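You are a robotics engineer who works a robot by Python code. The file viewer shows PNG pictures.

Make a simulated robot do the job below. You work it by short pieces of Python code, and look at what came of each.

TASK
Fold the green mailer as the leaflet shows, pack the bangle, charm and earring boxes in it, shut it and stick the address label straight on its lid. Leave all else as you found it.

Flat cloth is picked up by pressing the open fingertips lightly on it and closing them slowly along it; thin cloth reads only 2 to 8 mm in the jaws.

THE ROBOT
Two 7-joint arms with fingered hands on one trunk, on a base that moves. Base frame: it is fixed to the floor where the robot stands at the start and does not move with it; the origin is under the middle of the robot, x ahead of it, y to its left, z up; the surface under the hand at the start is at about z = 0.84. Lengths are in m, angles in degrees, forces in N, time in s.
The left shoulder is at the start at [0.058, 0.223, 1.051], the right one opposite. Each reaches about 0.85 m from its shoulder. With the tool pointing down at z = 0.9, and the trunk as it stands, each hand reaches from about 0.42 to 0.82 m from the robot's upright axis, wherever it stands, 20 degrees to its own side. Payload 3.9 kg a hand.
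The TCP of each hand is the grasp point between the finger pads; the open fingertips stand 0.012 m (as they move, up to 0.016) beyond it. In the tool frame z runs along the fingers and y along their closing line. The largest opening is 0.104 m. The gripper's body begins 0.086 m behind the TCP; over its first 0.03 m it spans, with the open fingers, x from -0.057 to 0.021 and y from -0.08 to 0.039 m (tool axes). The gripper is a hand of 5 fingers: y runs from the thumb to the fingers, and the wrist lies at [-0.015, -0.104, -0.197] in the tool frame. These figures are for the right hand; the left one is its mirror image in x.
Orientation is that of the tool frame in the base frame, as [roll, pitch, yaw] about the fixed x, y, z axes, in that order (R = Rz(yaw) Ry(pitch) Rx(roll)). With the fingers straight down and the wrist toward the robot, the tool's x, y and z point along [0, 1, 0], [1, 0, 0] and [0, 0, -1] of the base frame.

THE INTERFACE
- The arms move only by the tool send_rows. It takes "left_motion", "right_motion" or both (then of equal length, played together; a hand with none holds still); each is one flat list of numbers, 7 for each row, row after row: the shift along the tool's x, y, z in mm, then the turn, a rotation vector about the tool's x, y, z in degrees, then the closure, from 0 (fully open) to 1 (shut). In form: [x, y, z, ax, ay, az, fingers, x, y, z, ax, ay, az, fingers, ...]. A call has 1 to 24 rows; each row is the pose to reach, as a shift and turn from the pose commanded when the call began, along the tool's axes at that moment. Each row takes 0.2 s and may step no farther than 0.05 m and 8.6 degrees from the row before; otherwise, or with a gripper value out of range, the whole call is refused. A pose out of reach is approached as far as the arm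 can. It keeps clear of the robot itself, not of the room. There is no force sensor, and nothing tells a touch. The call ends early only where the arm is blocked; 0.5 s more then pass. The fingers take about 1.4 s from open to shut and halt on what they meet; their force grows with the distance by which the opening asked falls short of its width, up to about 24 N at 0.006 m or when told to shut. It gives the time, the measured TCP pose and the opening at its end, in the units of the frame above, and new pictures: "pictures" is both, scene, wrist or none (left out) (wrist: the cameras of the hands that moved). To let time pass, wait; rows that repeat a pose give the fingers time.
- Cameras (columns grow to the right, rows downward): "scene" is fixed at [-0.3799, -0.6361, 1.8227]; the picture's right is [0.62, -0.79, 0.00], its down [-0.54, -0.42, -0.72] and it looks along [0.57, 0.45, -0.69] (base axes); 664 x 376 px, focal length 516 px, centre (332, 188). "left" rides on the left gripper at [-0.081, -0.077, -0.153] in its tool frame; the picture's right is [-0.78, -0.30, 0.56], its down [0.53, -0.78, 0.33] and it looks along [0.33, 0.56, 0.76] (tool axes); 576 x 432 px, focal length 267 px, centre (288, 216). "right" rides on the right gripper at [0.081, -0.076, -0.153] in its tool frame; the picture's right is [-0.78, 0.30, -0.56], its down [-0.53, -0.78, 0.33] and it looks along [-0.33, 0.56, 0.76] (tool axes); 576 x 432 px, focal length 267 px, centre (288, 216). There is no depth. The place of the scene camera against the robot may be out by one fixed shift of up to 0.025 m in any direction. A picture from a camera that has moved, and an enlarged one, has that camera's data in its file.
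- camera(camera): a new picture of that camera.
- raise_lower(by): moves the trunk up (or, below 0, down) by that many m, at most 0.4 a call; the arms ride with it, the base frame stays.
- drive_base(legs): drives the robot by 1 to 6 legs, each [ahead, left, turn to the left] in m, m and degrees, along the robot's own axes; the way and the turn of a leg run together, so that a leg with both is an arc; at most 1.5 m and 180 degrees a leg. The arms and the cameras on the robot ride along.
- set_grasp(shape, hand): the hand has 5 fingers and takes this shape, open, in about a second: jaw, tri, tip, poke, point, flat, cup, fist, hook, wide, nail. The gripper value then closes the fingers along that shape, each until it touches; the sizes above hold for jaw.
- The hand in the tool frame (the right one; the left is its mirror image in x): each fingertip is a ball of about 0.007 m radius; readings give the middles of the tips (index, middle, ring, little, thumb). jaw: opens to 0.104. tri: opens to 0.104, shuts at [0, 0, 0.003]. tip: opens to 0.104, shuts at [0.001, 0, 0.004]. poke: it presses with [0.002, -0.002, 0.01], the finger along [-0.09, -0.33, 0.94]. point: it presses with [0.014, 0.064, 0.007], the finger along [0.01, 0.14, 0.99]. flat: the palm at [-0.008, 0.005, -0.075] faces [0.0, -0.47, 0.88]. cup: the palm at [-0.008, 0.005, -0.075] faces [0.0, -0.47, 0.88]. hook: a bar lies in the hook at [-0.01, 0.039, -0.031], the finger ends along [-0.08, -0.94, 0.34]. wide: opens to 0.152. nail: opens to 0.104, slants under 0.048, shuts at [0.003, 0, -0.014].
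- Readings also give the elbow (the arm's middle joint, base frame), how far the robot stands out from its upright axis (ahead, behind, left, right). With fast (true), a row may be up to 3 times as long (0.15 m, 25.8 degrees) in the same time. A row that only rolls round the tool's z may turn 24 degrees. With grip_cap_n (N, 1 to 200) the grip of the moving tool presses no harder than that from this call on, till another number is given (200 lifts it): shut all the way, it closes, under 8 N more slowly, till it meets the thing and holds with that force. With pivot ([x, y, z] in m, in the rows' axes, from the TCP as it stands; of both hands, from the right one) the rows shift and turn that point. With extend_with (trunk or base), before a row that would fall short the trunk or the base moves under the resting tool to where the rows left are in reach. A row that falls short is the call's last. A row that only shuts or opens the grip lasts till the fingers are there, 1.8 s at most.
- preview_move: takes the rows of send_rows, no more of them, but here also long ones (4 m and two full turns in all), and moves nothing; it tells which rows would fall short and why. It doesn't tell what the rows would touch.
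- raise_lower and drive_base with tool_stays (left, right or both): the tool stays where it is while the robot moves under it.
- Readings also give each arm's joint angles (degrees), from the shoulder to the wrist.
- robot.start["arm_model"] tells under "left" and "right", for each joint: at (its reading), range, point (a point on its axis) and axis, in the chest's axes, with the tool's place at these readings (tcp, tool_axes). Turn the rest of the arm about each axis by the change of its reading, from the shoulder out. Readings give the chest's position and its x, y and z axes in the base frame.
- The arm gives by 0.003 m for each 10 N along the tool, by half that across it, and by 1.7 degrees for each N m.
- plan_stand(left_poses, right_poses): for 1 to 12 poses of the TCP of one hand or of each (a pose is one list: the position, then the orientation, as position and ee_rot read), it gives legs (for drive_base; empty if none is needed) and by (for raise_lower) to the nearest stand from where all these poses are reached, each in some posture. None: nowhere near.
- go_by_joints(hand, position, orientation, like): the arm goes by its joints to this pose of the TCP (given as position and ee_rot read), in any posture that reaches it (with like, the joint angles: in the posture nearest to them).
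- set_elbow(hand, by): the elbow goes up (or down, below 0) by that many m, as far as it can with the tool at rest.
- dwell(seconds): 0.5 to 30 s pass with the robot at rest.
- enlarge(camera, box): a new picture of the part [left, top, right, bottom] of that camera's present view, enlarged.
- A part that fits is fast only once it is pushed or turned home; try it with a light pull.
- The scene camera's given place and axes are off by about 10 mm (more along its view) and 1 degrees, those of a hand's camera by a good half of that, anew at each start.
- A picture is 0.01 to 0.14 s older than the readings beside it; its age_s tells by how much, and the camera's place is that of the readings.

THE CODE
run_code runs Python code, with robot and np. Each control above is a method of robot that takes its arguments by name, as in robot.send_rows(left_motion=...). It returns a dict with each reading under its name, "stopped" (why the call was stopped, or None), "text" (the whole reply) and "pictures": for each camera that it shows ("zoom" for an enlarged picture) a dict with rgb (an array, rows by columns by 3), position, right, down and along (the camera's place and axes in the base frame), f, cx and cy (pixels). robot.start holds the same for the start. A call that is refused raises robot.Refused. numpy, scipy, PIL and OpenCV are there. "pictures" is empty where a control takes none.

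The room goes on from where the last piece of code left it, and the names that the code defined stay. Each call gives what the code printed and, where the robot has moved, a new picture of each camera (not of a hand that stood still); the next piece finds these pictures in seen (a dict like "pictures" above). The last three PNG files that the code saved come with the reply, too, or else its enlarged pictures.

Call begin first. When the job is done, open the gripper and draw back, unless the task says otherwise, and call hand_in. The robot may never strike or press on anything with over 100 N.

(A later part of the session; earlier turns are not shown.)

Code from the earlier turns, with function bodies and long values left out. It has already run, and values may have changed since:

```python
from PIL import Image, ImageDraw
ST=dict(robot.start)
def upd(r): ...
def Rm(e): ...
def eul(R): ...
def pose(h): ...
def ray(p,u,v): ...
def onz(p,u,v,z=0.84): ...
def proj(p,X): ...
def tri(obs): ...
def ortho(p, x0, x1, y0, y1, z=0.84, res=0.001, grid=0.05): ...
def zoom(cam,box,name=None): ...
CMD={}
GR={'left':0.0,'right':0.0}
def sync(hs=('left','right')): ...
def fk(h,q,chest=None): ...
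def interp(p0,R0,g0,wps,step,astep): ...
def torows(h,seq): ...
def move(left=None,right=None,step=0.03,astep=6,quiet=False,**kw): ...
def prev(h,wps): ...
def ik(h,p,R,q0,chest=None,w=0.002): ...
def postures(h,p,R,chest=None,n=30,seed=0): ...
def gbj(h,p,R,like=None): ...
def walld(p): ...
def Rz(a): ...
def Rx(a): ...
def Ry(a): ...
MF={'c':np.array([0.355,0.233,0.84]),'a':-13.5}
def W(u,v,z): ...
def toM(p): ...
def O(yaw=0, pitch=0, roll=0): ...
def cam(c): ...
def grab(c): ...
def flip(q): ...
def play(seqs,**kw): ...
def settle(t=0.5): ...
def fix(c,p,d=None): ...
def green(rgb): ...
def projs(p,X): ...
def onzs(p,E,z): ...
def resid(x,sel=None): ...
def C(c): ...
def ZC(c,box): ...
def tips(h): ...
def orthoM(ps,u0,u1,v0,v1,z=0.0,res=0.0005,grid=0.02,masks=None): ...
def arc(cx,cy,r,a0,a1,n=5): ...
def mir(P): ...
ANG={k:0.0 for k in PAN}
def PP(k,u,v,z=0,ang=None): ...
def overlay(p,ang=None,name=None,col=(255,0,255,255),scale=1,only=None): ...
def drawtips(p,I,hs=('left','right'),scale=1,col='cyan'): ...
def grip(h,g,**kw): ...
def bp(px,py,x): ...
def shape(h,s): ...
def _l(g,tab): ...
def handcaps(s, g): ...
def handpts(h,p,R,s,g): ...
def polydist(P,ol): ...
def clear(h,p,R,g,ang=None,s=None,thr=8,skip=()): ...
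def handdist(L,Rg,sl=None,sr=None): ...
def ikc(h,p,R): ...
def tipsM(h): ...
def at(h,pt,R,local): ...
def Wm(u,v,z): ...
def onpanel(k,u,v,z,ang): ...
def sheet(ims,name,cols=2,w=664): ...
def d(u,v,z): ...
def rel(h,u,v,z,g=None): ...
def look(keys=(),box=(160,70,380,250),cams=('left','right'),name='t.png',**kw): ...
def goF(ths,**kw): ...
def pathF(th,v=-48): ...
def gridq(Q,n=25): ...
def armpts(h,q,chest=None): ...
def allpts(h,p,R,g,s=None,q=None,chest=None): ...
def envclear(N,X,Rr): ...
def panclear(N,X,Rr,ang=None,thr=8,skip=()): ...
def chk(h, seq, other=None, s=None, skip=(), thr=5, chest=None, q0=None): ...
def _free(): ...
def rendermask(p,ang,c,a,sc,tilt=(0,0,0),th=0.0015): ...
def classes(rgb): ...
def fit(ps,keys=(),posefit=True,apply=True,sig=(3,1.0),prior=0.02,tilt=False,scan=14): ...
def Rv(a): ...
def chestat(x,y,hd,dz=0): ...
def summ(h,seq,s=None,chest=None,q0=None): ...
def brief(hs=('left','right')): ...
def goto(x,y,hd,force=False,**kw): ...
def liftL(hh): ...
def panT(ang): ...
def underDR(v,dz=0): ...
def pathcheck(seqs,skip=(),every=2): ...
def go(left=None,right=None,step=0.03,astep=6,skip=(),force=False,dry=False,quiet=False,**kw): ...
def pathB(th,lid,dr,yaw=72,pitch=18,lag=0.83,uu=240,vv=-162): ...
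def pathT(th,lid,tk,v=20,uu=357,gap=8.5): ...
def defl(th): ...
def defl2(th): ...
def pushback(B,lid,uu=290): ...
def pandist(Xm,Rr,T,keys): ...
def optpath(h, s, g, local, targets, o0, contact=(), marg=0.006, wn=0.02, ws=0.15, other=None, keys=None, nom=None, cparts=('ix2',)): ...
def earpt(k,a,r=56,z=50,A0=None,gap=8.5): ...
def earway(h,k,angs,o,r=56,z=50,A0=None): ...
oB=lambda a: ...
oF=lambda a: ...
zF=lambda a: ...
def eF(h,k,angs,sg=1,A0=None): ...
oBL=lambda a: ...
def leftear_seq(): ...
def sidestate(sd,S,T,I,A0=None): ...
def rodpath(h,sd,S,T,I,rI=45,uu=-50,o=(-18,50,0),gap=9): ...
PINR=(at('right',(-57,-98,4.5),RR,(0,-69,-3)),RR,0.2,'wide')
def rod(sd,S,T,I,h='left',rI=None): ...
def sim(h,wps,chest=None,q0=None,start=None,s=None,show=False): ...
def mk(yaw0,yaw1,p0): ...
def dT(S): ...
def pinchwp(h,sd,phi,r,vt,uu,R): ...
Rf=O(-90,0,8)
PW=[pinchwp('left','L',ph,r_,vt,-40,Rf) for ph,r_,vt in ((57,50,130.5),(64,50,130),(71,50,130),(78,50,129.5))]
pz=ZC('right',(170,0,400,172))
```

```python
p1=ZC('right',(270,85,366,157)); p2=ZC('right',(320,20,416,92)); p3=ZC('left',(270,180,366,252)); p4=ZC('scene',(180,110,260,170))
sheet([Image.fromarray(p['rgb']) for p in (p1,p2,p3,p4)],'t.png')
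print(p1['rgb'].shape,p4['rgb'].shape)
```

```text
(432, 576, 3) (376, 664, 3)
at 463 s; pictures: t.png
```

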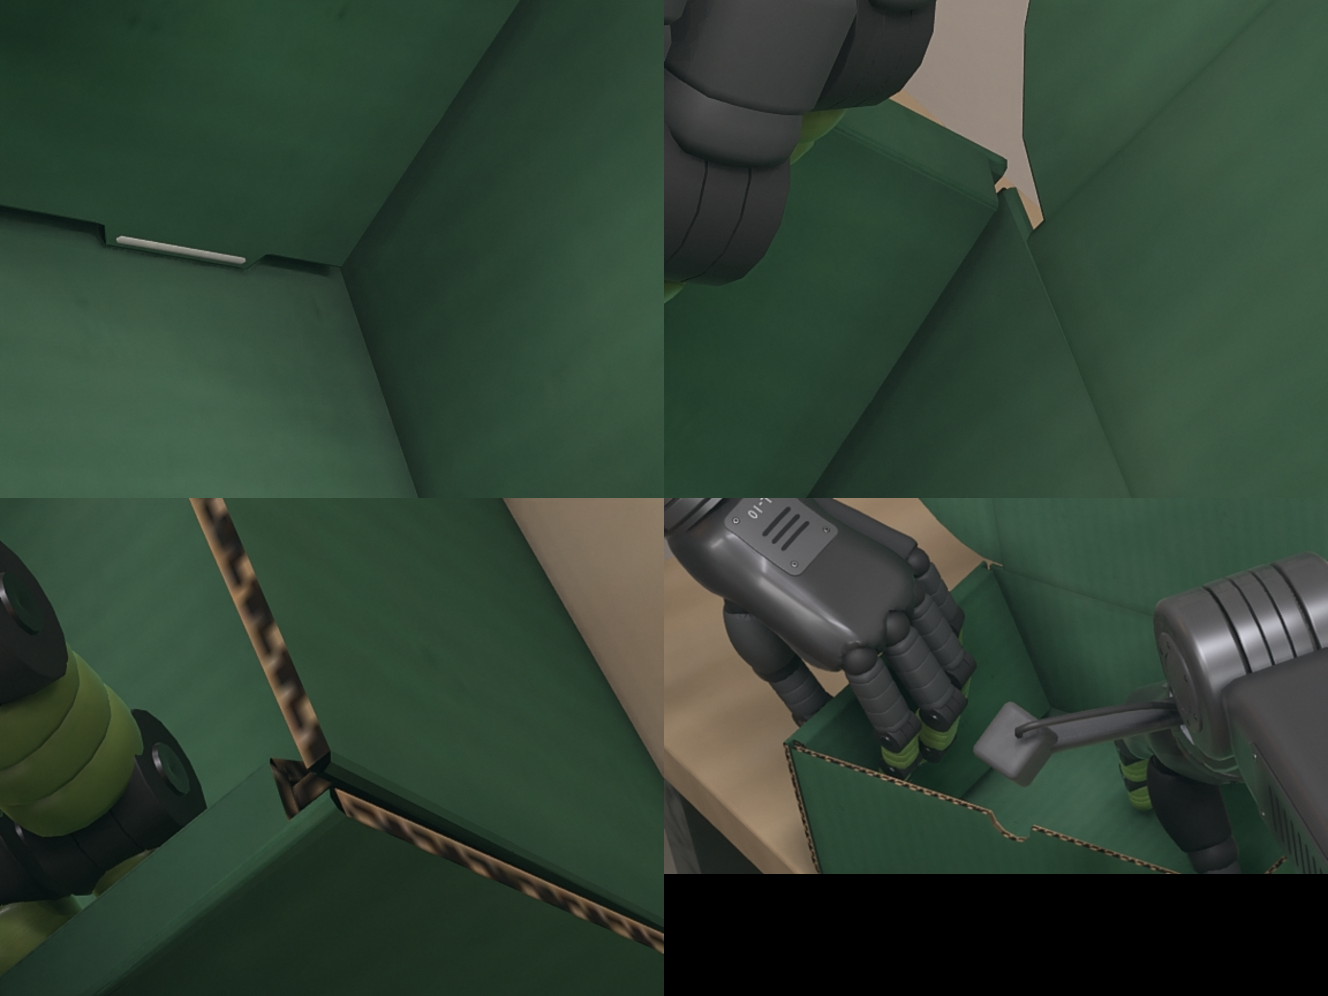

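```python
k_=576/664
for nm,(x_,y_) in dict(tabL=(107,245),tabR=(245,268),cornerI=(342,267),edge=(0,207),backfoot=(417,497)).items():
    print(nm,[np.round(toM(onz(p1,x_*k_,y_*k_,MF['c'][2]+z_/1000))*1000,1) for z_ in (1.5,4.5)])
print(np.round(toM(p1['position'])*1000))
for nm,(x_,y_) in dict(Ttop_out=(1003-664,160),Ttop_in=(997-664,200),Btop=(1015-664,188)).items():
    print(nm,[np.round(toM(onz(p2,x_*k_,y_*k_,MF['c'][2]+z_/1000))*1000,1) for z_ in (78,81)])
```

```text
tabL [array([26.5, 89.6,  1.5]), array([23.5, 87. ,  4.5])]
tabR [array([52.6, 89.9,  1.5]), array([49.1, 87.3,  4.5])]
cornerI [array([74.3, 93.4,  1.5]), array([70.4, 90.7,  4.5])]
edge [array([ 9.3, 92.7,  1.5]), array([ 6.7, 90.1,  4.5])]
backfoot [array([73.6, 53. ,  1.5]), array([69.8, 51.1,  4.5])]
[-138.  -54.  167.]
Ttop_out [array([ 80.7, 125.8,  78. ]), array([ 73.4, 119.7,  81. ])]
Ttop_in [array([ 74.5, 116.9,  78. ]), array([ 67.3, 111.1,  81. ])]
Btop [array([ 80.8, 121.2,  78. ]), array([ 73.5, 115.3,  81. ])]
at 463 s; pictures: none, as the robot has not moved
```

```python
Ra=O(-90,-4,4)
go(left=[(Wm(-35,111,42),O(-90,0,8),0.8),(Wm(-33,106,40),O(-90,-2,6),0.66)],step=0.03,skip='all')
go(left=[(Wm(-25,106,22),Ra,0.66)],step=0.006,skip='all')
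print(tipsM('left'))
pz=ZC('right',(170,0,400,172))
sheet([overlay(pz,only=['IL','base']),Image.fromarray(pz['rgb'])],'t.png')
```

```text
left M [-35.  105.   42.8] err [-2.  -1.   2.8] deg 0.3 w 0.0283 elbz 1.14 q [92, 39, -98, 78, 119, -56, -64] {}
left M [-26.4 104.1  25.2] err [-1.4 -1.9  3.2] deg 0.4 w 0.0306 elbz 1.13 q [90, 36, -98, 73, 119, -59, -65] {}
[[-31.6  79.3  18.4]
 [-15.1  82.8  21. ]
 [  1.1  84.5  25.8]
 [ 16.2  81.4  38.8]
 [-26.4 125.9  23.5]]
at 465 s; pictures: scene, left, t.png
```

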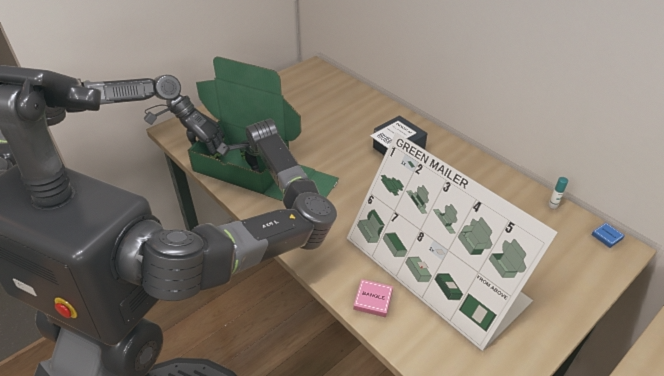

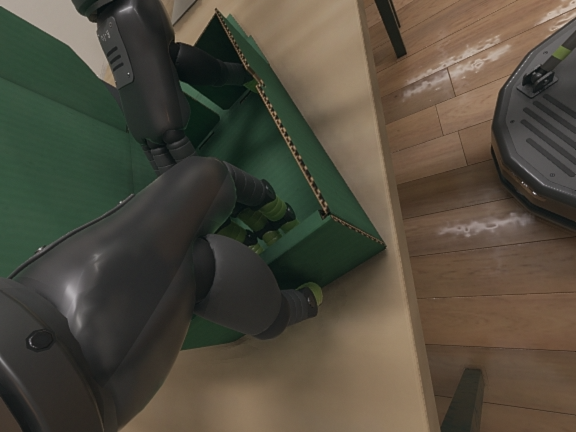

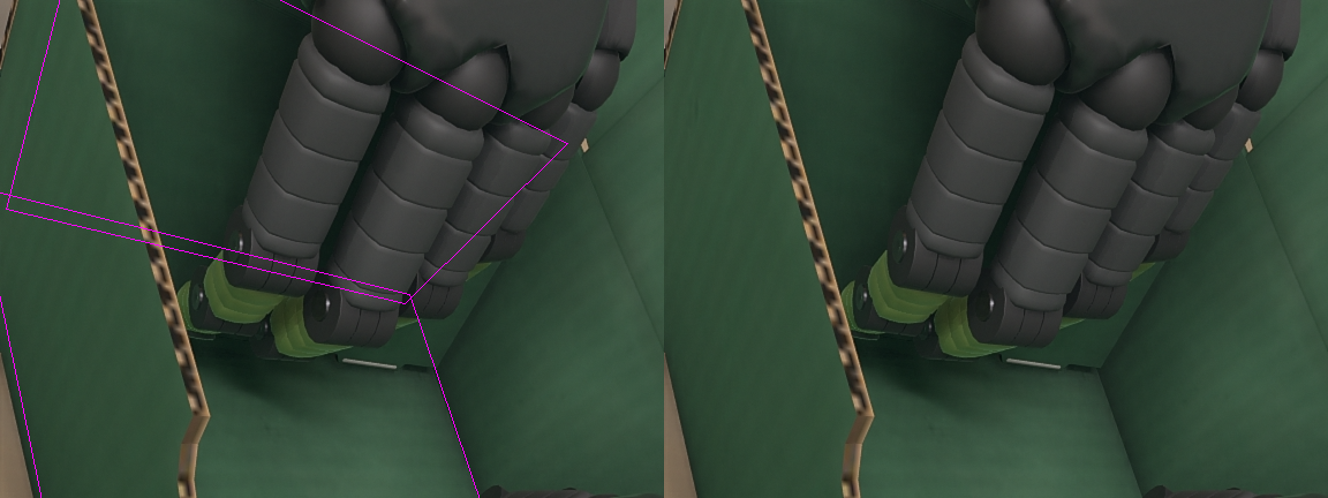

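```python
ps=look([],scan=0)
print(tipsM('left'))
c0=toM(CMD['left'][0])*1000; print(c0)
go(left=[(Wm(c0[0],109,22),O(-90,-2,4),0.8),(Wm(c0[0],112,23),O(-90,1,4),1.0),(Wm(c0[0],115,24),O(-90,4,4),1.0),(Wm(c0[0],117,25),O(-90,7,4),1.0)],step=0.03,skip='all',grip_cap_n=200)
settle(0.7); brief(['left']); print(tipsM('left'))
pz=ZC('right',(170,0,400,172))
sheet([overlay(pz,only=['IL','base']),Image.fromarray(pz['rgb'])],'t2.png')
```

```text
fit du 0.8 dv -3.7 dyaw 1.17 {}  cost 423
[[-30.7  83.7  18.4]
 [-14.2  86.9  21. ]
 [  2.1  88.2  25.8]
 [ 17.1  84.8  38.8]
 [-24.6 130.2  23.5]]
[-23.5891 110.2456  22.    ]
left M [-25.8 117.6  25.8] err [-2.2  0.6  0.8] deg 0.5 w 0.0201 elbz 1.11 q [85, 40, -93, 71, 128, -58, -75] {}
left M [-24.1 118.2  25.7] err [-0.5  1.2  0.7] deg 0.4 w 0.0144 elbz 1.11 q [85, 40, -93, 71, 128, -58, -75] {}
[[-29.  107.6  23.9]
 [-12.8 106.3  26.5]
 [  2.9 105.3  30.1]
 [ 18.2 106.2  42.7]
 [-24.8 125.1  22.7]]
at 467 s; pictures: scene, left, t.png, t2.png
```

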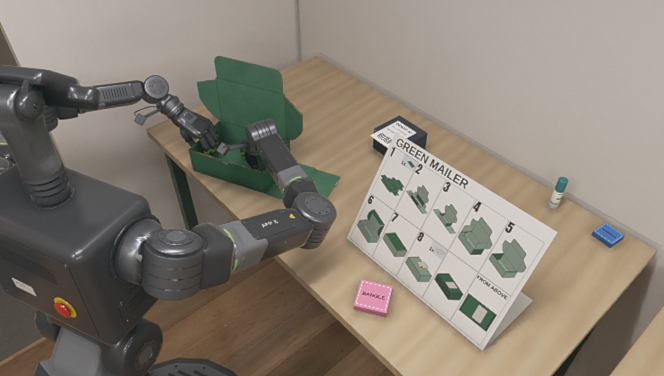

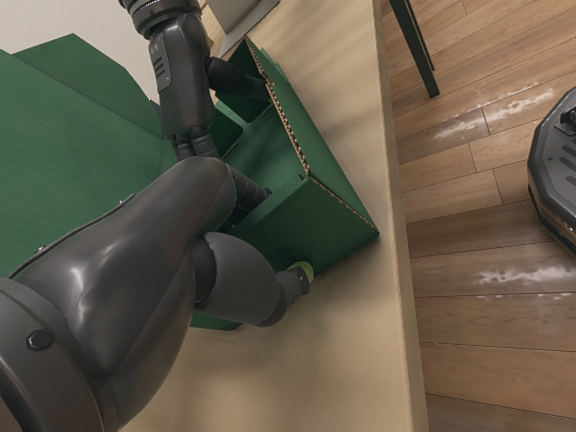

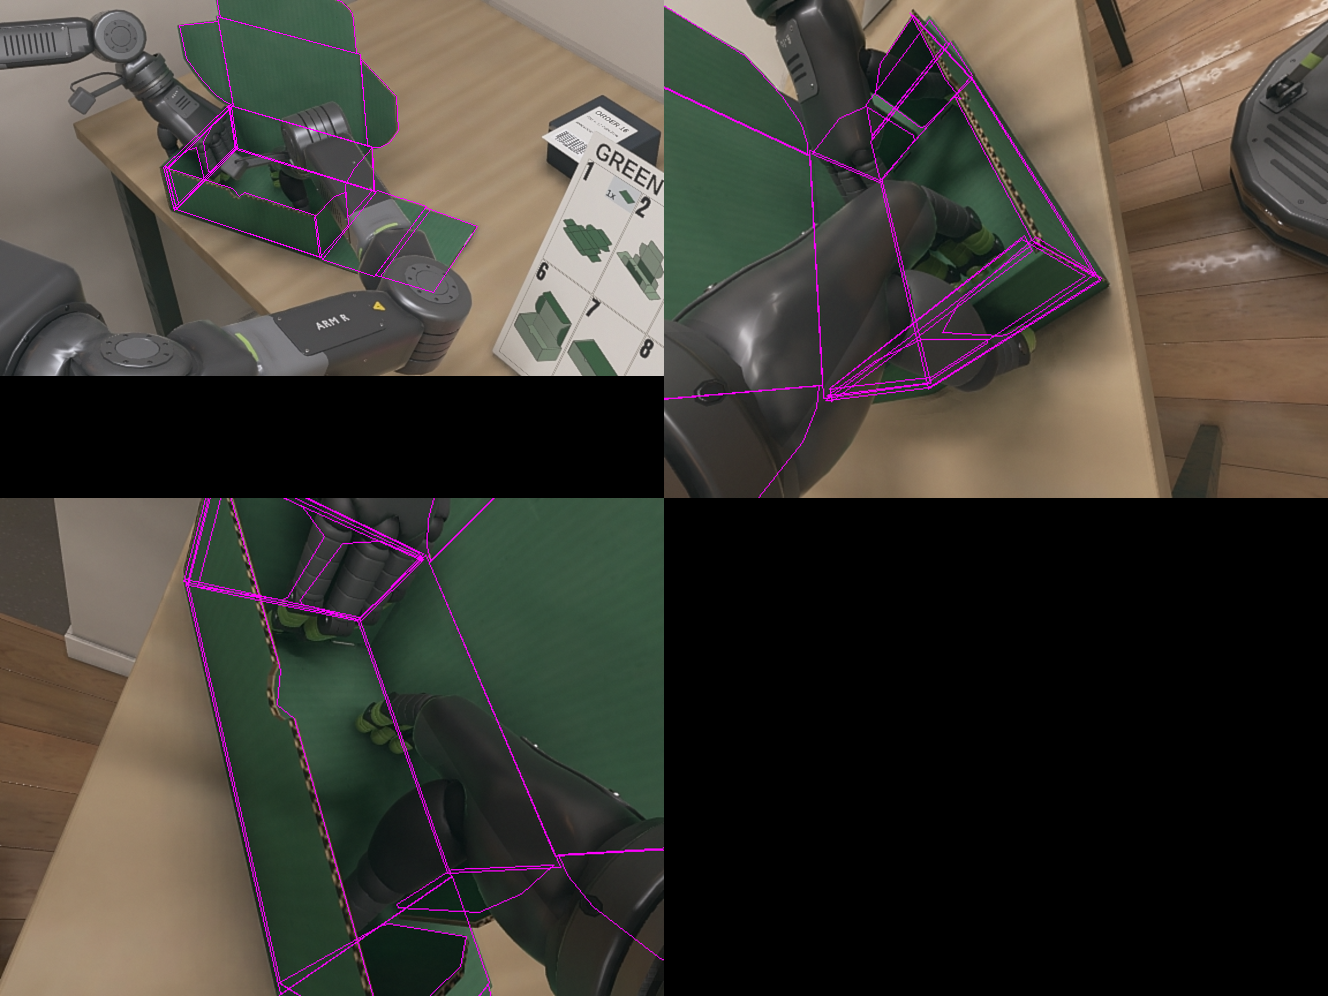

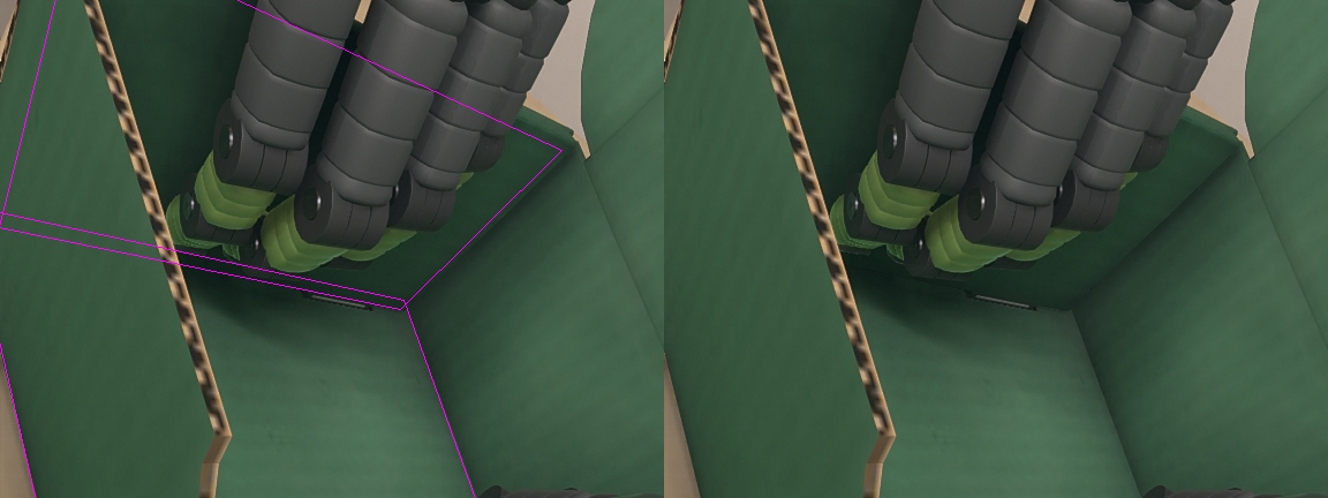

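```python
p1=ZC('right',(250,70,346,142))
go(left=[(Wm(c0[0],117,24),O(-90,2,4),1.0),(Wm(c0[0],117,23),O(-90,-3,4),1.0)],step=0.03,skip='all')
p2=ZC('right',(250,70,346,142))
go(left=[(Wm(c0[0],117,24),O(-90,-3,4),0.6)],step=0.03,skip='all'); settle(0.6)
p3=ZC('right',(250,70,346,142)); p4=ZC('left',(230,130,430,280))
sheet([Image.fromarray(p['rgb']) for p in (p1,p2,p3,p4)],'t.png'); print(tipsM('left'))
```

```text
left M [-25.7 117.4  24.3] err [-2.1  0.4  1.3] deg 0.5 w 0.0124 elbz 1.12 q [90, 37, -98, 73, 120, -58, -66] {}
left M [-25.  115.1  26.3] err [-1.4 -1.9  2.3] deg 0.5 w 0.0154 elbz 1.13 q [90, 37, -98, 73, 120, -58, -66] {}
[[-29.1  88.1  21.6]
 [-12.9  88.5  22.7]
 [  3.7  88.7  27.6]
 [ 18.8  85.7  39.7]
 [-23.4 144.8  24.7]]
at 469 s; pictures: scene, left, t.png
```

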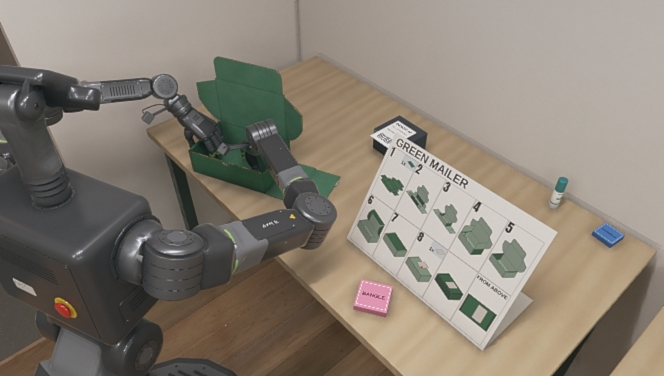

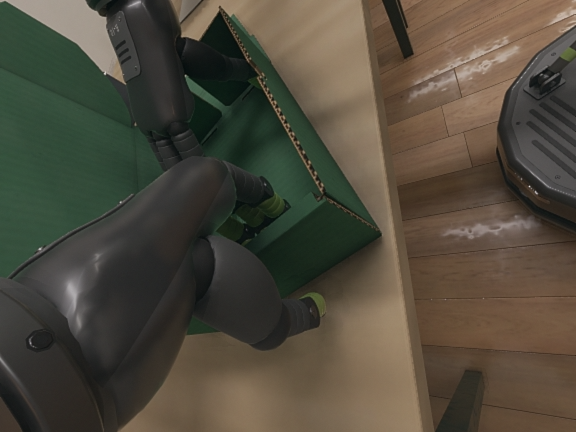

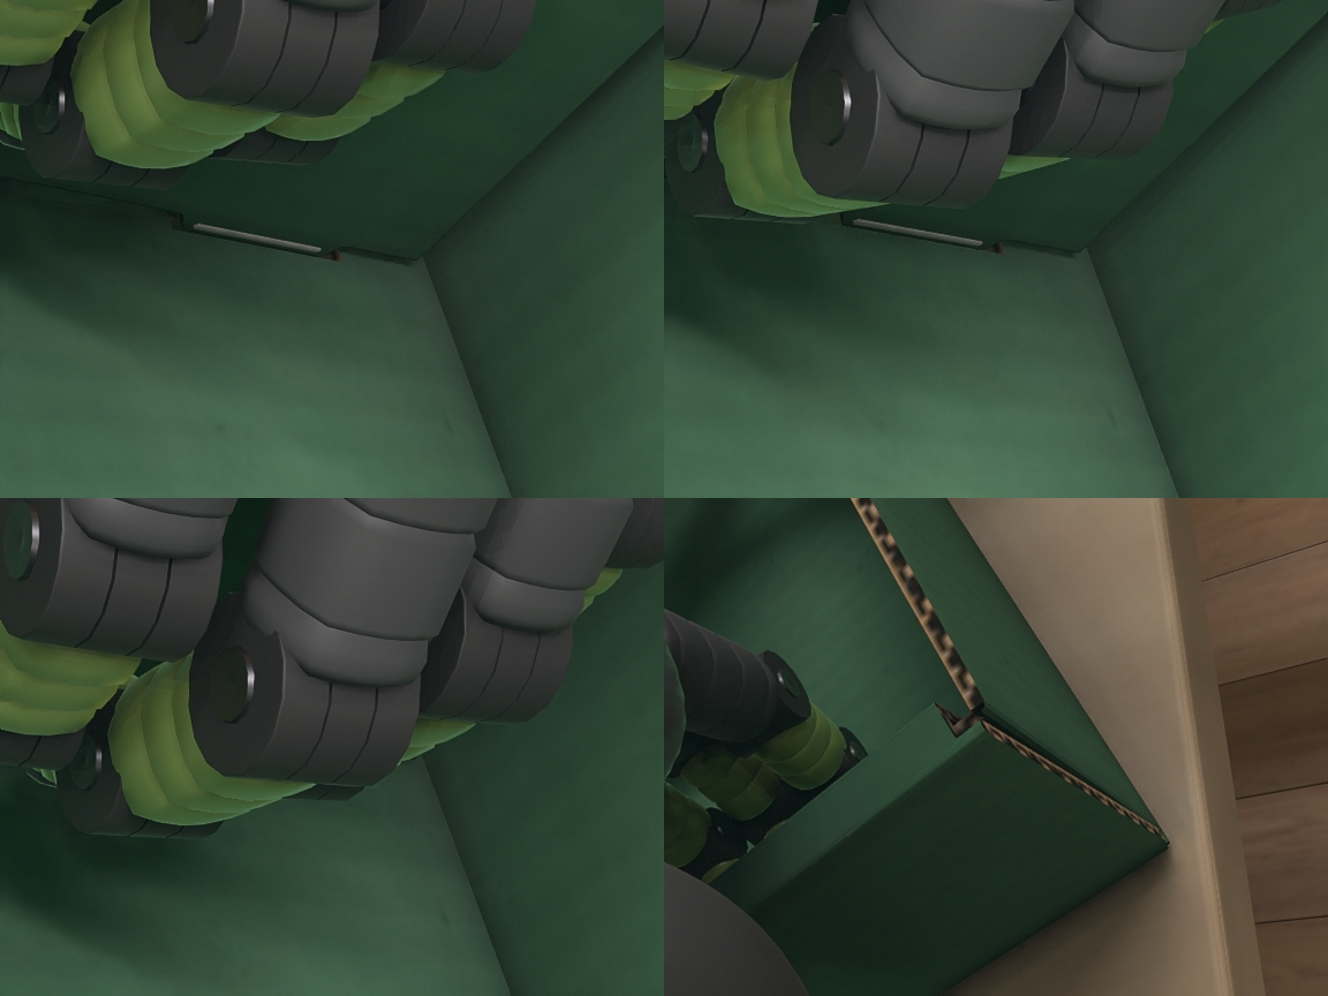

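```python
go(left=[(Wm(c0[0],117,110),O(-90,-3,4),0.6)],step=0.02,skip='all')
p1=ZC('right',(190,60,350,180)); p2=ZC('right',(200,80,296,152)); p3=ZC('scene',(180,110,260,170))
sheet([Image.fromarray(p['rgb']) for p in (p1,p2,p3)],'t2.png')
ps=look(['F','B','lid','DR'],scan=4)
```

```text
left M [-27.6 115.9 111.1] err [-4.  -1.1  1.1] deg 0.5 w 0.0415 elbz 1.16 q [98, 38, -96, 76, 121, -65, -60] {}
fit du 1.2 dv -1.1 dyaw 1.30 {'F': 87.6, 'B': 89.5, 'lid': -0.1, 'DR': 19.5}  cost 489
at 471 s; pictures: scene, left, t2.png, t.png
```

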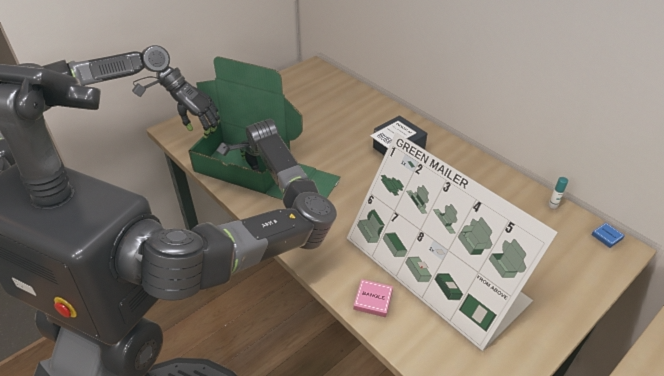

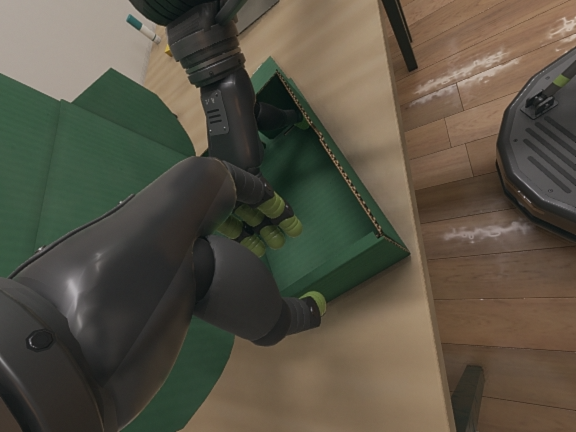

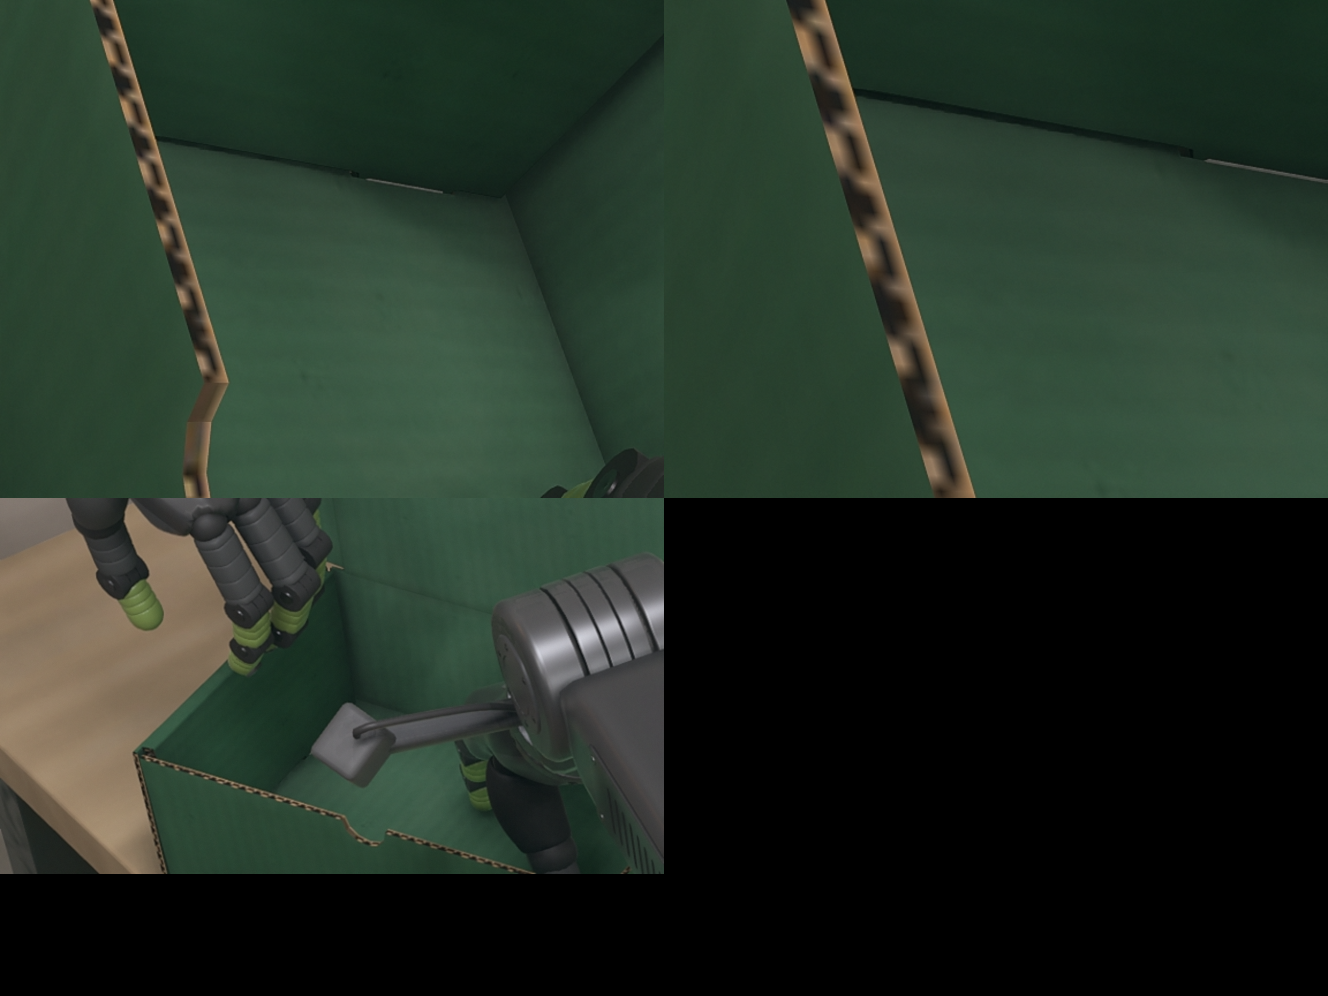

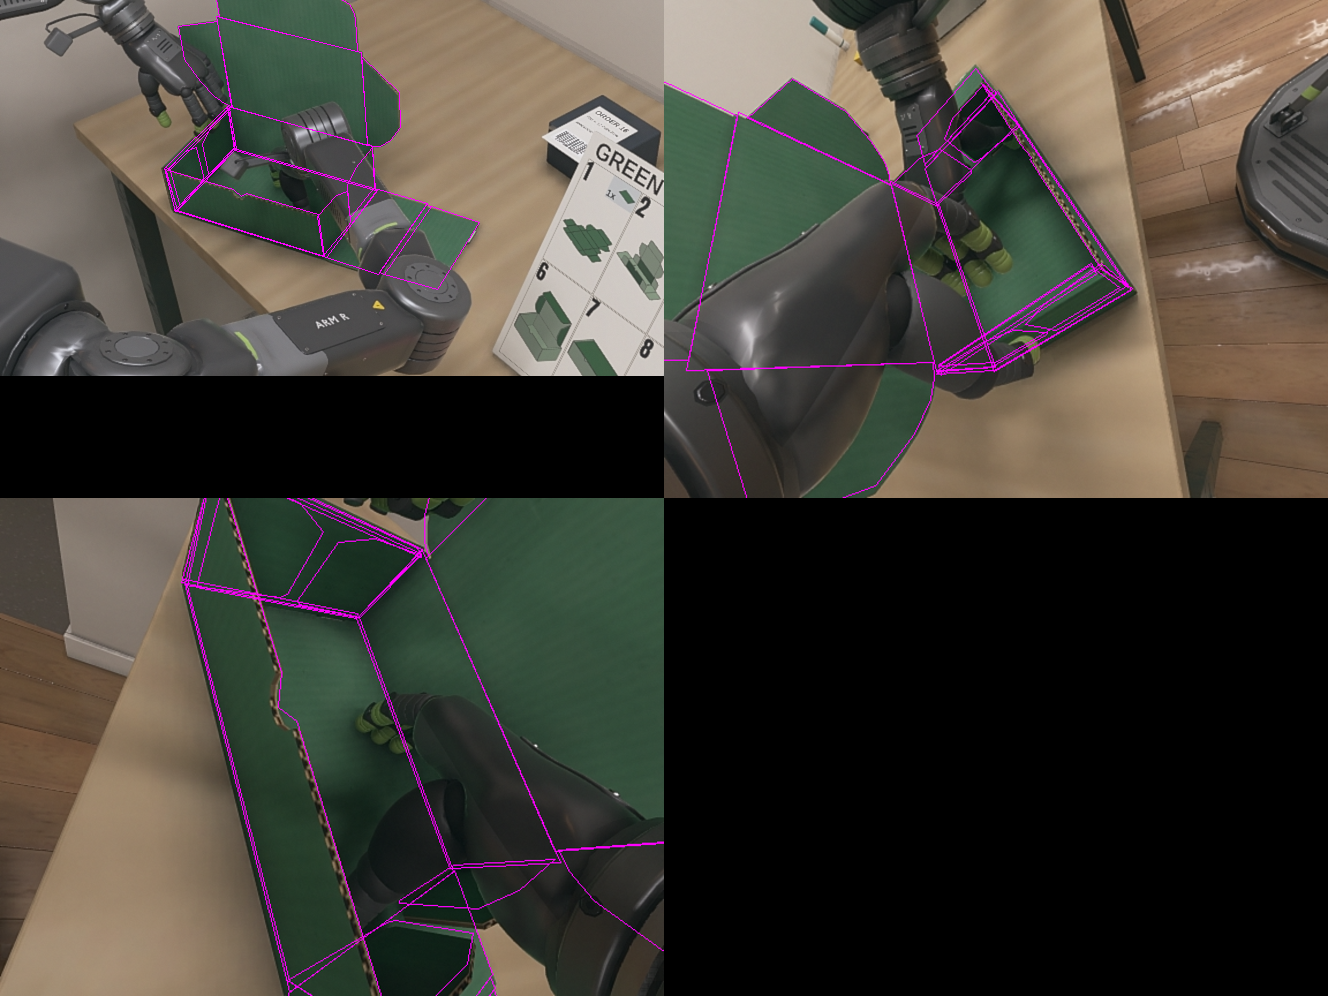

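```python
ANG.update(SL=90,TL=90,IL=90,eFL=90,eBL=90,F=88.5,B=89)
print(MF, ST['robot x, y, heading'], ST['left_elbow'], ST['right_elbow'])
print('PINR',np.round(toM(PINR[0])*1000,1) if isinstance(PINR,tuple) else PINR, np.round(toM(CMD['right'][0])*1000,1), eul(Rz(-MF['a'])@CMD['right'][1]), tipsM('right'))
print({k:v for k,v in ST.items() if 'stands' in k or 'trunk' in k})
```

```text
{'c': array([0.3588, 0.2675, 0.8432]), 'a': np.float64(14.172869206091459)} [-0.1984, 0.1139, 12.2] [0.0042, 0.5784, 1.1642] [0.173, -0.1429, 1.0284]
PINR [-15.9 -39.5  -0.3] [-15.9 -39.5  -0.3] [-178.5       0.      137.6939] [[ 26.4  11.8   9.1]
 [ 39.8   1.3   7.6]
 [ 51.9  -9.9  10.9]
 [ 61.4 -21.6  31.6]
 [-60.3 -91.1   9.8]]
{'trunk travel left (down, up)': [-0.265, 0.126], 'stands out': [0.653, 0.386, 0.481, 0.404]}
at 471 s; pictures: none, as the robot has not moved
```

```python
MFk=dict(MF)
mirq=np.array([1,1,1,1,1,1,1])
def pinL(yaw=-50,th=(-57,96)):
    R=O(yaw,-2,0); p=at('left',(th[0],th[1],3.0),R,(0,-69,-4)); return p,R,0.2
p_,R_=CMD['right']; print((R_.T@(tips('right')[4]-pose('right')[0]))*1000, np.round(toM(p_+R_@np.array([0,-0.069,-0.004]))*1000,1))
def oR(S,T):
    t=S+T-12 if S>=35 else S
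    return (np.interp(t,[10,90],[8,10]),np.interp(t,[10,60,90,130],[45,30,15,0]),np.interp(t,[10,60,100],[0,10,5]))
def rodR(S,T,I,rI=None):
    return rodpath('right','R',S,T,I,rI=rI or np.interp(S,[30,90],[45,52]),uu=np.interp(S,[15,70],[-53,-42]),o=oR(S,T),gap=np.interp(S,[0,20,45],[16,15,9]))
def trial(c,a,stand,yawpin=-50):
    MF['c']=np.array([*c,0.8432]); MF['a']=a; ch=chestat(*stand)
    print('---',c,a,stand)
    P=pinL(yawpin); qL=sim('left',[(P[0]+[0,0,0.12],P[1],0.2),P],chest=ch,s='wide')
    seq=[('S%d'%S_,)+rodR(S_,*dT(S_)) for S_ in (0,15,35,60,90)]+[('T%d'%T_,)+rodR(90,T_,T_) for T_ in (30,50)]
    pt=(-42,-62,84)
    for yw in (30,60,90):
        R_=O(yw,3,-8*yw/90); seq.append(('y%d'%yw,at('right',pt,R_,(-14,63,0)),R_,0,sidestate('R',90,50,50)))
    seq.append(('pinch',Wm(-25,-117,22),O(90,0,-4),0,sidestate('R',90,90,90)))
    q=ik('right',seq[0][1],seq[0][2],[69,22,-71,80,64,-58,4],ch)[0]
    oth=allpts('left',*P,'wide',qL,ch)
    for lab,p,R,g,A in seq:
        q,e=ik('right',p,R,q,ch); Pp=allpts('right',p,R,g,'point',q,ch)
        dd=np.linalg.norm(Pp[1][:,None]-oth[1],axis=-1)-Pp[2][:,None]-oth[2]; i,j=np.unravel_index(dd.argmin(),dd.shape)
        print(lab,{k:v for k,v in envclear(*Pp).items() if v[0]<(15 if k=='table' else 100)},'oth',round(dd[i,j]*1000),Pp[0][i],oth[0][j],np.round(q).astype(int).tolist(),'ERR %d'%e if e>1 else '')
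    MF.update(MFk)
trial((0.295,0.26),-20,(-0.29,0.26,-3))
trial((0.295,0.26),-20,(-0.27,0.20,5),-40)
```

```text
[  0.1616 -67.6448  -1.385 ] [-62.3 -90.4   5.5]
--- (0.295, 0.26) -20 (-0.29, 0.26, -3)
err 0 margin 44 j6min 45 dq 7 {'table': -7, 'wall': 78} [89, 26, -103, 67, 113, -45, -37]
S0 {} oth 239 ix2 ix2 [22, 49, -76, 120, -54, -80, 101] 
S15 {} oth 239 ix2 ix1 [25, 52, -74, 129, -48, -81, 96] 
S35 {} oth 219 ix2 ix0 [33, 52, -69, 139, -29, -83, 87] 
S60 {} oth 185 ix2 ix0 [42, 45, -62, 141, -7, -89, 79] 
S90 {} oth 124 ix2 palm [59, 27, -60, 130, 17, -108, 75] 
T30 {} oth 88 ix2 palm [61, 20, -60, 121, 21, -110, 74] 
T50 {} oth 68 ix2 ix0 [59, 17, -59, 114, 25, -108, 74] 
y30 {} oth 69 ix2 ix0 [62, 24, -60, 117, 31, -97, 55] 
y60 {} oth 69 ix2 ix0 [64, 35, -59, 112, 52, -74, 21] 
y90 {} oth 69 ix2 ix0 [67, 35, -57, 96, 78, -68, -25] 
pinch {} oth 60 ix2 ix0 [64, 31, -60, 88, 78, -66, -29] 
--- (0.295, 0.26) -20 (-0.27, 0.2, 5)
err 0 margin 43 j6min 43 dq 8 {'table': -7, 'wall': 109} [90, 24, -104, 67, 111, -43, -32]
S0 {} oth 260 ix2 ix2 [23, 45, -85, 123, -57, -98, 100] 
S15 {} oth 259 ix2 ix0 [26, 47, -83, 132, -53, -99, 94] 
S35 {} oth 237 ix2 ix0 [32, 46, -77, 143, -38, -101, 86] 
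S60 {} oth 195 th2 cam [62, 41, -88, 144, -8, -110, 98] ERR 5
S90 {} oth 124 th2 cam [75, 27, -78, 133, 26, -115, 99] 
T30 {} oth 92 th2 cam [75, 22, -75, 124, 31, -113, 98] 
T50 {} oth 83 cam cam [72, 20, -74, 117, 36, -109, 96] 
y30 {} oth 84 ix2 palm [75, 28, -76, 121, 38, -98, 77] 
y60 {} oth 84 ix2 palm [76, 41, -75, 120, 50, -72, 42] 
y90 {} oth 84 ix2 palm [74, 44, -70, 107, 75, -60, -7] 
pinch {} oth 81 ix1 ix0 [70, 40, -73, 99, 75, -57, -11]
at 471 s; pictures: none, as the robot has not moved
```

```python
def oR(S,T):
    t=S+T-12 if S>=35 else S
    return (np.interp(t,[10,90],[8,18]),np.interp(t,[10,60,90,130],[45,30,15,3]),np.interp(t,[10,60,100],[0,8,0]))
trial((0.295,0.25),-20,(-0.31,0.275,-8),-45)
trial((0.295,0.24),-20,(-0.31,0.30,-12),-42)
```

```text
--- (0.295, 0.25) -20 (-0.31, 0.275, -8)
err 0 margin 42 j6min 41 dq 8 {'table': -7, 'wall': 85} [90, 28, -105, 66, 110, -41, -28]
S0 {} oth 249 ix2 ix2 [26, 48, -74, 116, -51, -71, 101] 
S15 {} oth 249 ix2 ix1 [29, 51, -72, 124, -43, -72, 95] 
S35 {} oth 227 ix2 ix0 [39, 53, -69, 133, -22, -72, 85] 
S60 {} oth 191 ix2 palm [50, 49, -65, 134, 1, -74, 77] 
S90 {} oth 130 ix2 palm [66, 31, -64, 124, 25, -93, 67] 
T30 {} oth 95 ix2 palm [68, 23, -65, 116, 28, -97, 66] 
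T50 {} oth 76 ix2 palm [67, 20, -66, 110, 31, -96, 65] 
y30 {} oth 76 ix2 palm [68, 24, -65, 110, 37, -89, 53] 
y60 {} oth 76 ix2 palm [69, 32, -63, 103, 57, -69, 14] 
y90 {} oth 76 ix2 palm [73, 30, -63, 85, 85, -65, -34] 
pinch {} oth 71 ix1 ix0 [70, 26, -66, 76, 85, -65, -38] 
--- (0.295, 0.24) -20 (-0.31, 0.3, -12)
err 0 margin 39 j6min 38 dq 9 {'table': -7, 'wall': 78} [92, 30, -108, 70, 105, -38, -17]
S0 {} oth 255 ix2 ix2 [25, 49, -70, 113, -51, -62, 101] 
S15 {} oth 255 ix2 ix1 [29, 53, -68, 122, -41, -63, 95] 
S35 {} oth 233 ix2 ix0 [39, 55, -67, 130, -19, -63, 84] 
S60 {} oth 195 ix2 palm [52, 51, -65, 131, 5, -66, 75] 
S90 {} oth 129 th2 cam [67, 33, -65, 122, 29, -87, 65] 
T30 {} oth 97 th2 cam [70, 25, -67, 115, 31, -92, 64] 
T50 {} oth 81 ix2 palm [69, 22, -68, 109, 34, -91, 63] 
y30 {} oth 80 ix2 palm [70, 26, -67, 108, 40, -84, 49] 
y60 {} oth 80 ix2 palm [72, 32, -66, 99, 63, -65, 9] 
y90 {} oth 80 ix2 palm [74, 28, -64, 79, 89, -66, -41] 
pinch {} oth 77 ix1 ix0 [71, 23, -67, 71, 88, -66, -45]
at 471 s; pictures: none, as the robot has not moved
```

```python
go(left=[(Wm(-30,125,150),O(-90,-3,4),0.3),(np.array([0.20,0.46,1.04]),O(-55,0,0),0.0)],step=0.03,skip=('TL','IL','SL'))
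def carry(h,c1,a1,n=6,dz=0):
    p,R=CMD[h]; pm=Rz(-MF['a'])@(p-MF['c']); Rm_=Rz(-MF['a'])@R; out=[]
    for t in np.linspace(0,1,n+1)[1:]:
        c=MF['c']+(np.r_[c1,MF['c'][2]]-MF['c'])*t; a=MF['a']+(a1-MF['a'])*t
        out.append((c+Rz(a)@pm+[0,0,dz/1000],Rz(a)@Rm_,GR[h]))
    return out
go(right=rel('right',0,0,1.5),skip='all')
wp=carry('right',(0.295,0.25),-20,6)
sim('right',wp)
go(right=wp[:3],step=0.01,astep=3,skip='all')
MF['c']=(MF['c']+np.array([0.295,0.25,0.8432]))/2; MF['a']=(MF['a']-20)/2
ps=look([],scan=0,sig=(5,1))
```

```text
left M [-107.5  226.2  196.8] err [-0.7  0.7  0. ] deg 0.3 w 0.0951 elbz 1.20 q [112, 67, -99, 105, 110, -61, -17] {}
right M [-14.7 -40.3   6.3] err [ 1.2 -0.7  5.1] deg 1.3 w 0.1231 elbz 1.03 q [69, 22, -71, 79, 64, -58, 4] {}
err 0 margin 32 j6min 60 dq 11 {'table': -4} [62, 21, -73, 103, 32, -83, 59]
right M [-59.7 -32.4   7. ] err [0.2 1.4 5.8] deg 1.6 w 0.1243 elbz 1.02 q [66, 24, -72, 95, 45, -67, 35] {}
fit du -0.3 dv 2.5 dyaw 3.75 {}  cost 214
at 478 s; pictures: scene, right, left, t.png
```

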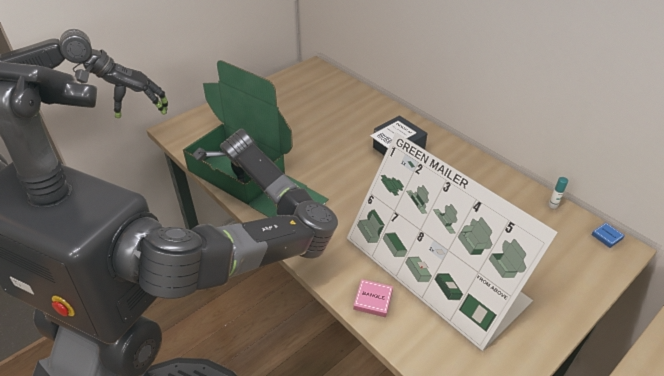

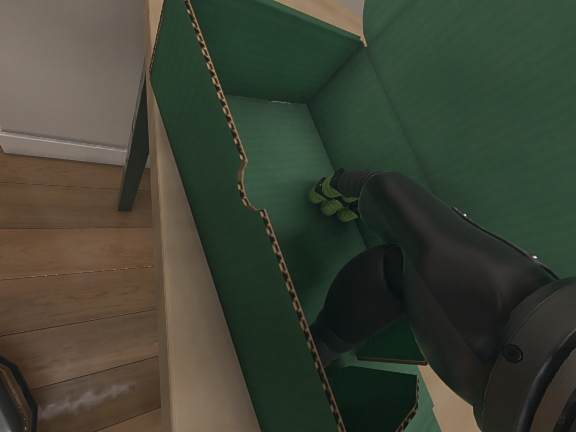

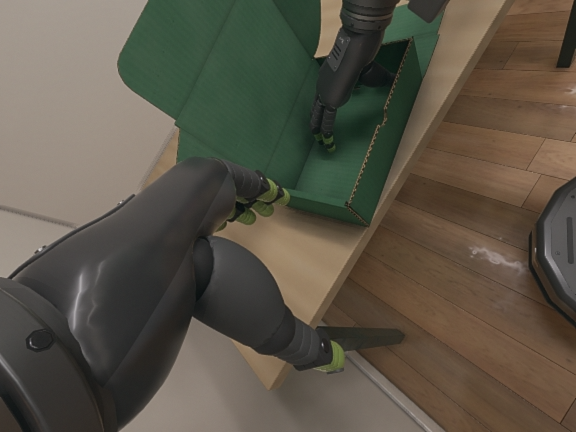

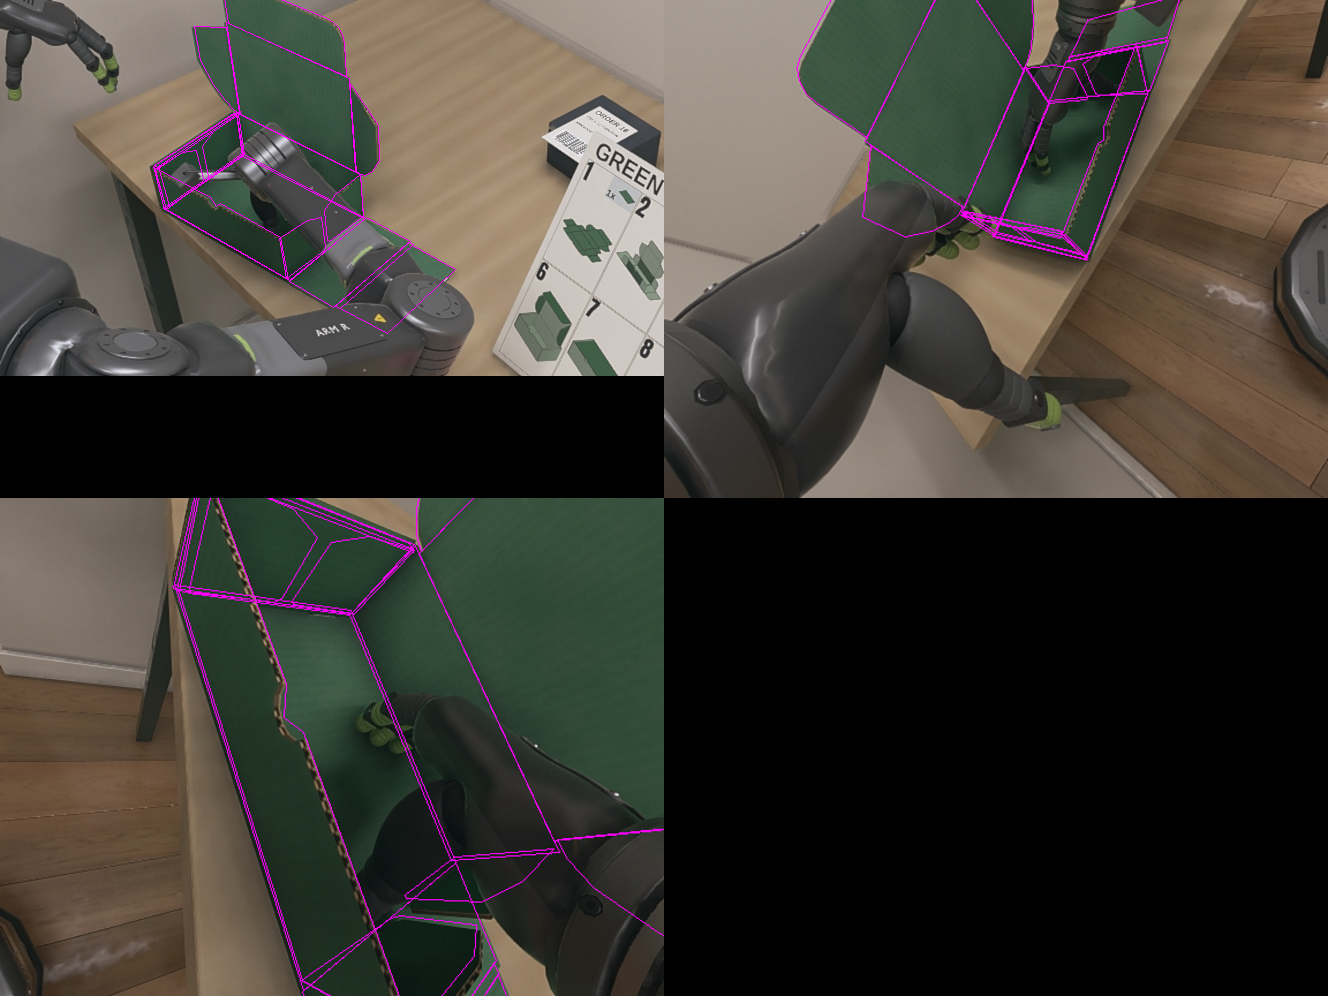

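```python
wp=carry('right',(0.295,0.25),-21,4)
go(right=wp,step=0.01,astep=3,skip='all')
MF['c']=np.array([0.295,0.25,0.8432]); MF['a']=-20
ps=look([],scan=0,sig=(5,1)); print(MF, tipsM('right'))
```

```text
right M [-62.1 -39.6   5.2] err [2.  2.4 4. ] deg 1.6 w 0.1253 elbz 0.99 q [62, 20, -73, 105, 29, -86, 65] {}
fit du -8.5 dv 7.9 dyaw 4.88 {}  cost 179
{'c': array([0.2897, 0.2603, 0.8432]), 'a': np.float64(-15.119758255685195)} [[ 35.6   1.6   6.8]
 [ 46.5 -11.1   7.4]
 [ 57.4 -23.8   9.7]
 [ 64.9 -37.1  30.4]
 [-66.  -87.3   8.8]]
at 482 s; pictures: scene, right, t.png
```

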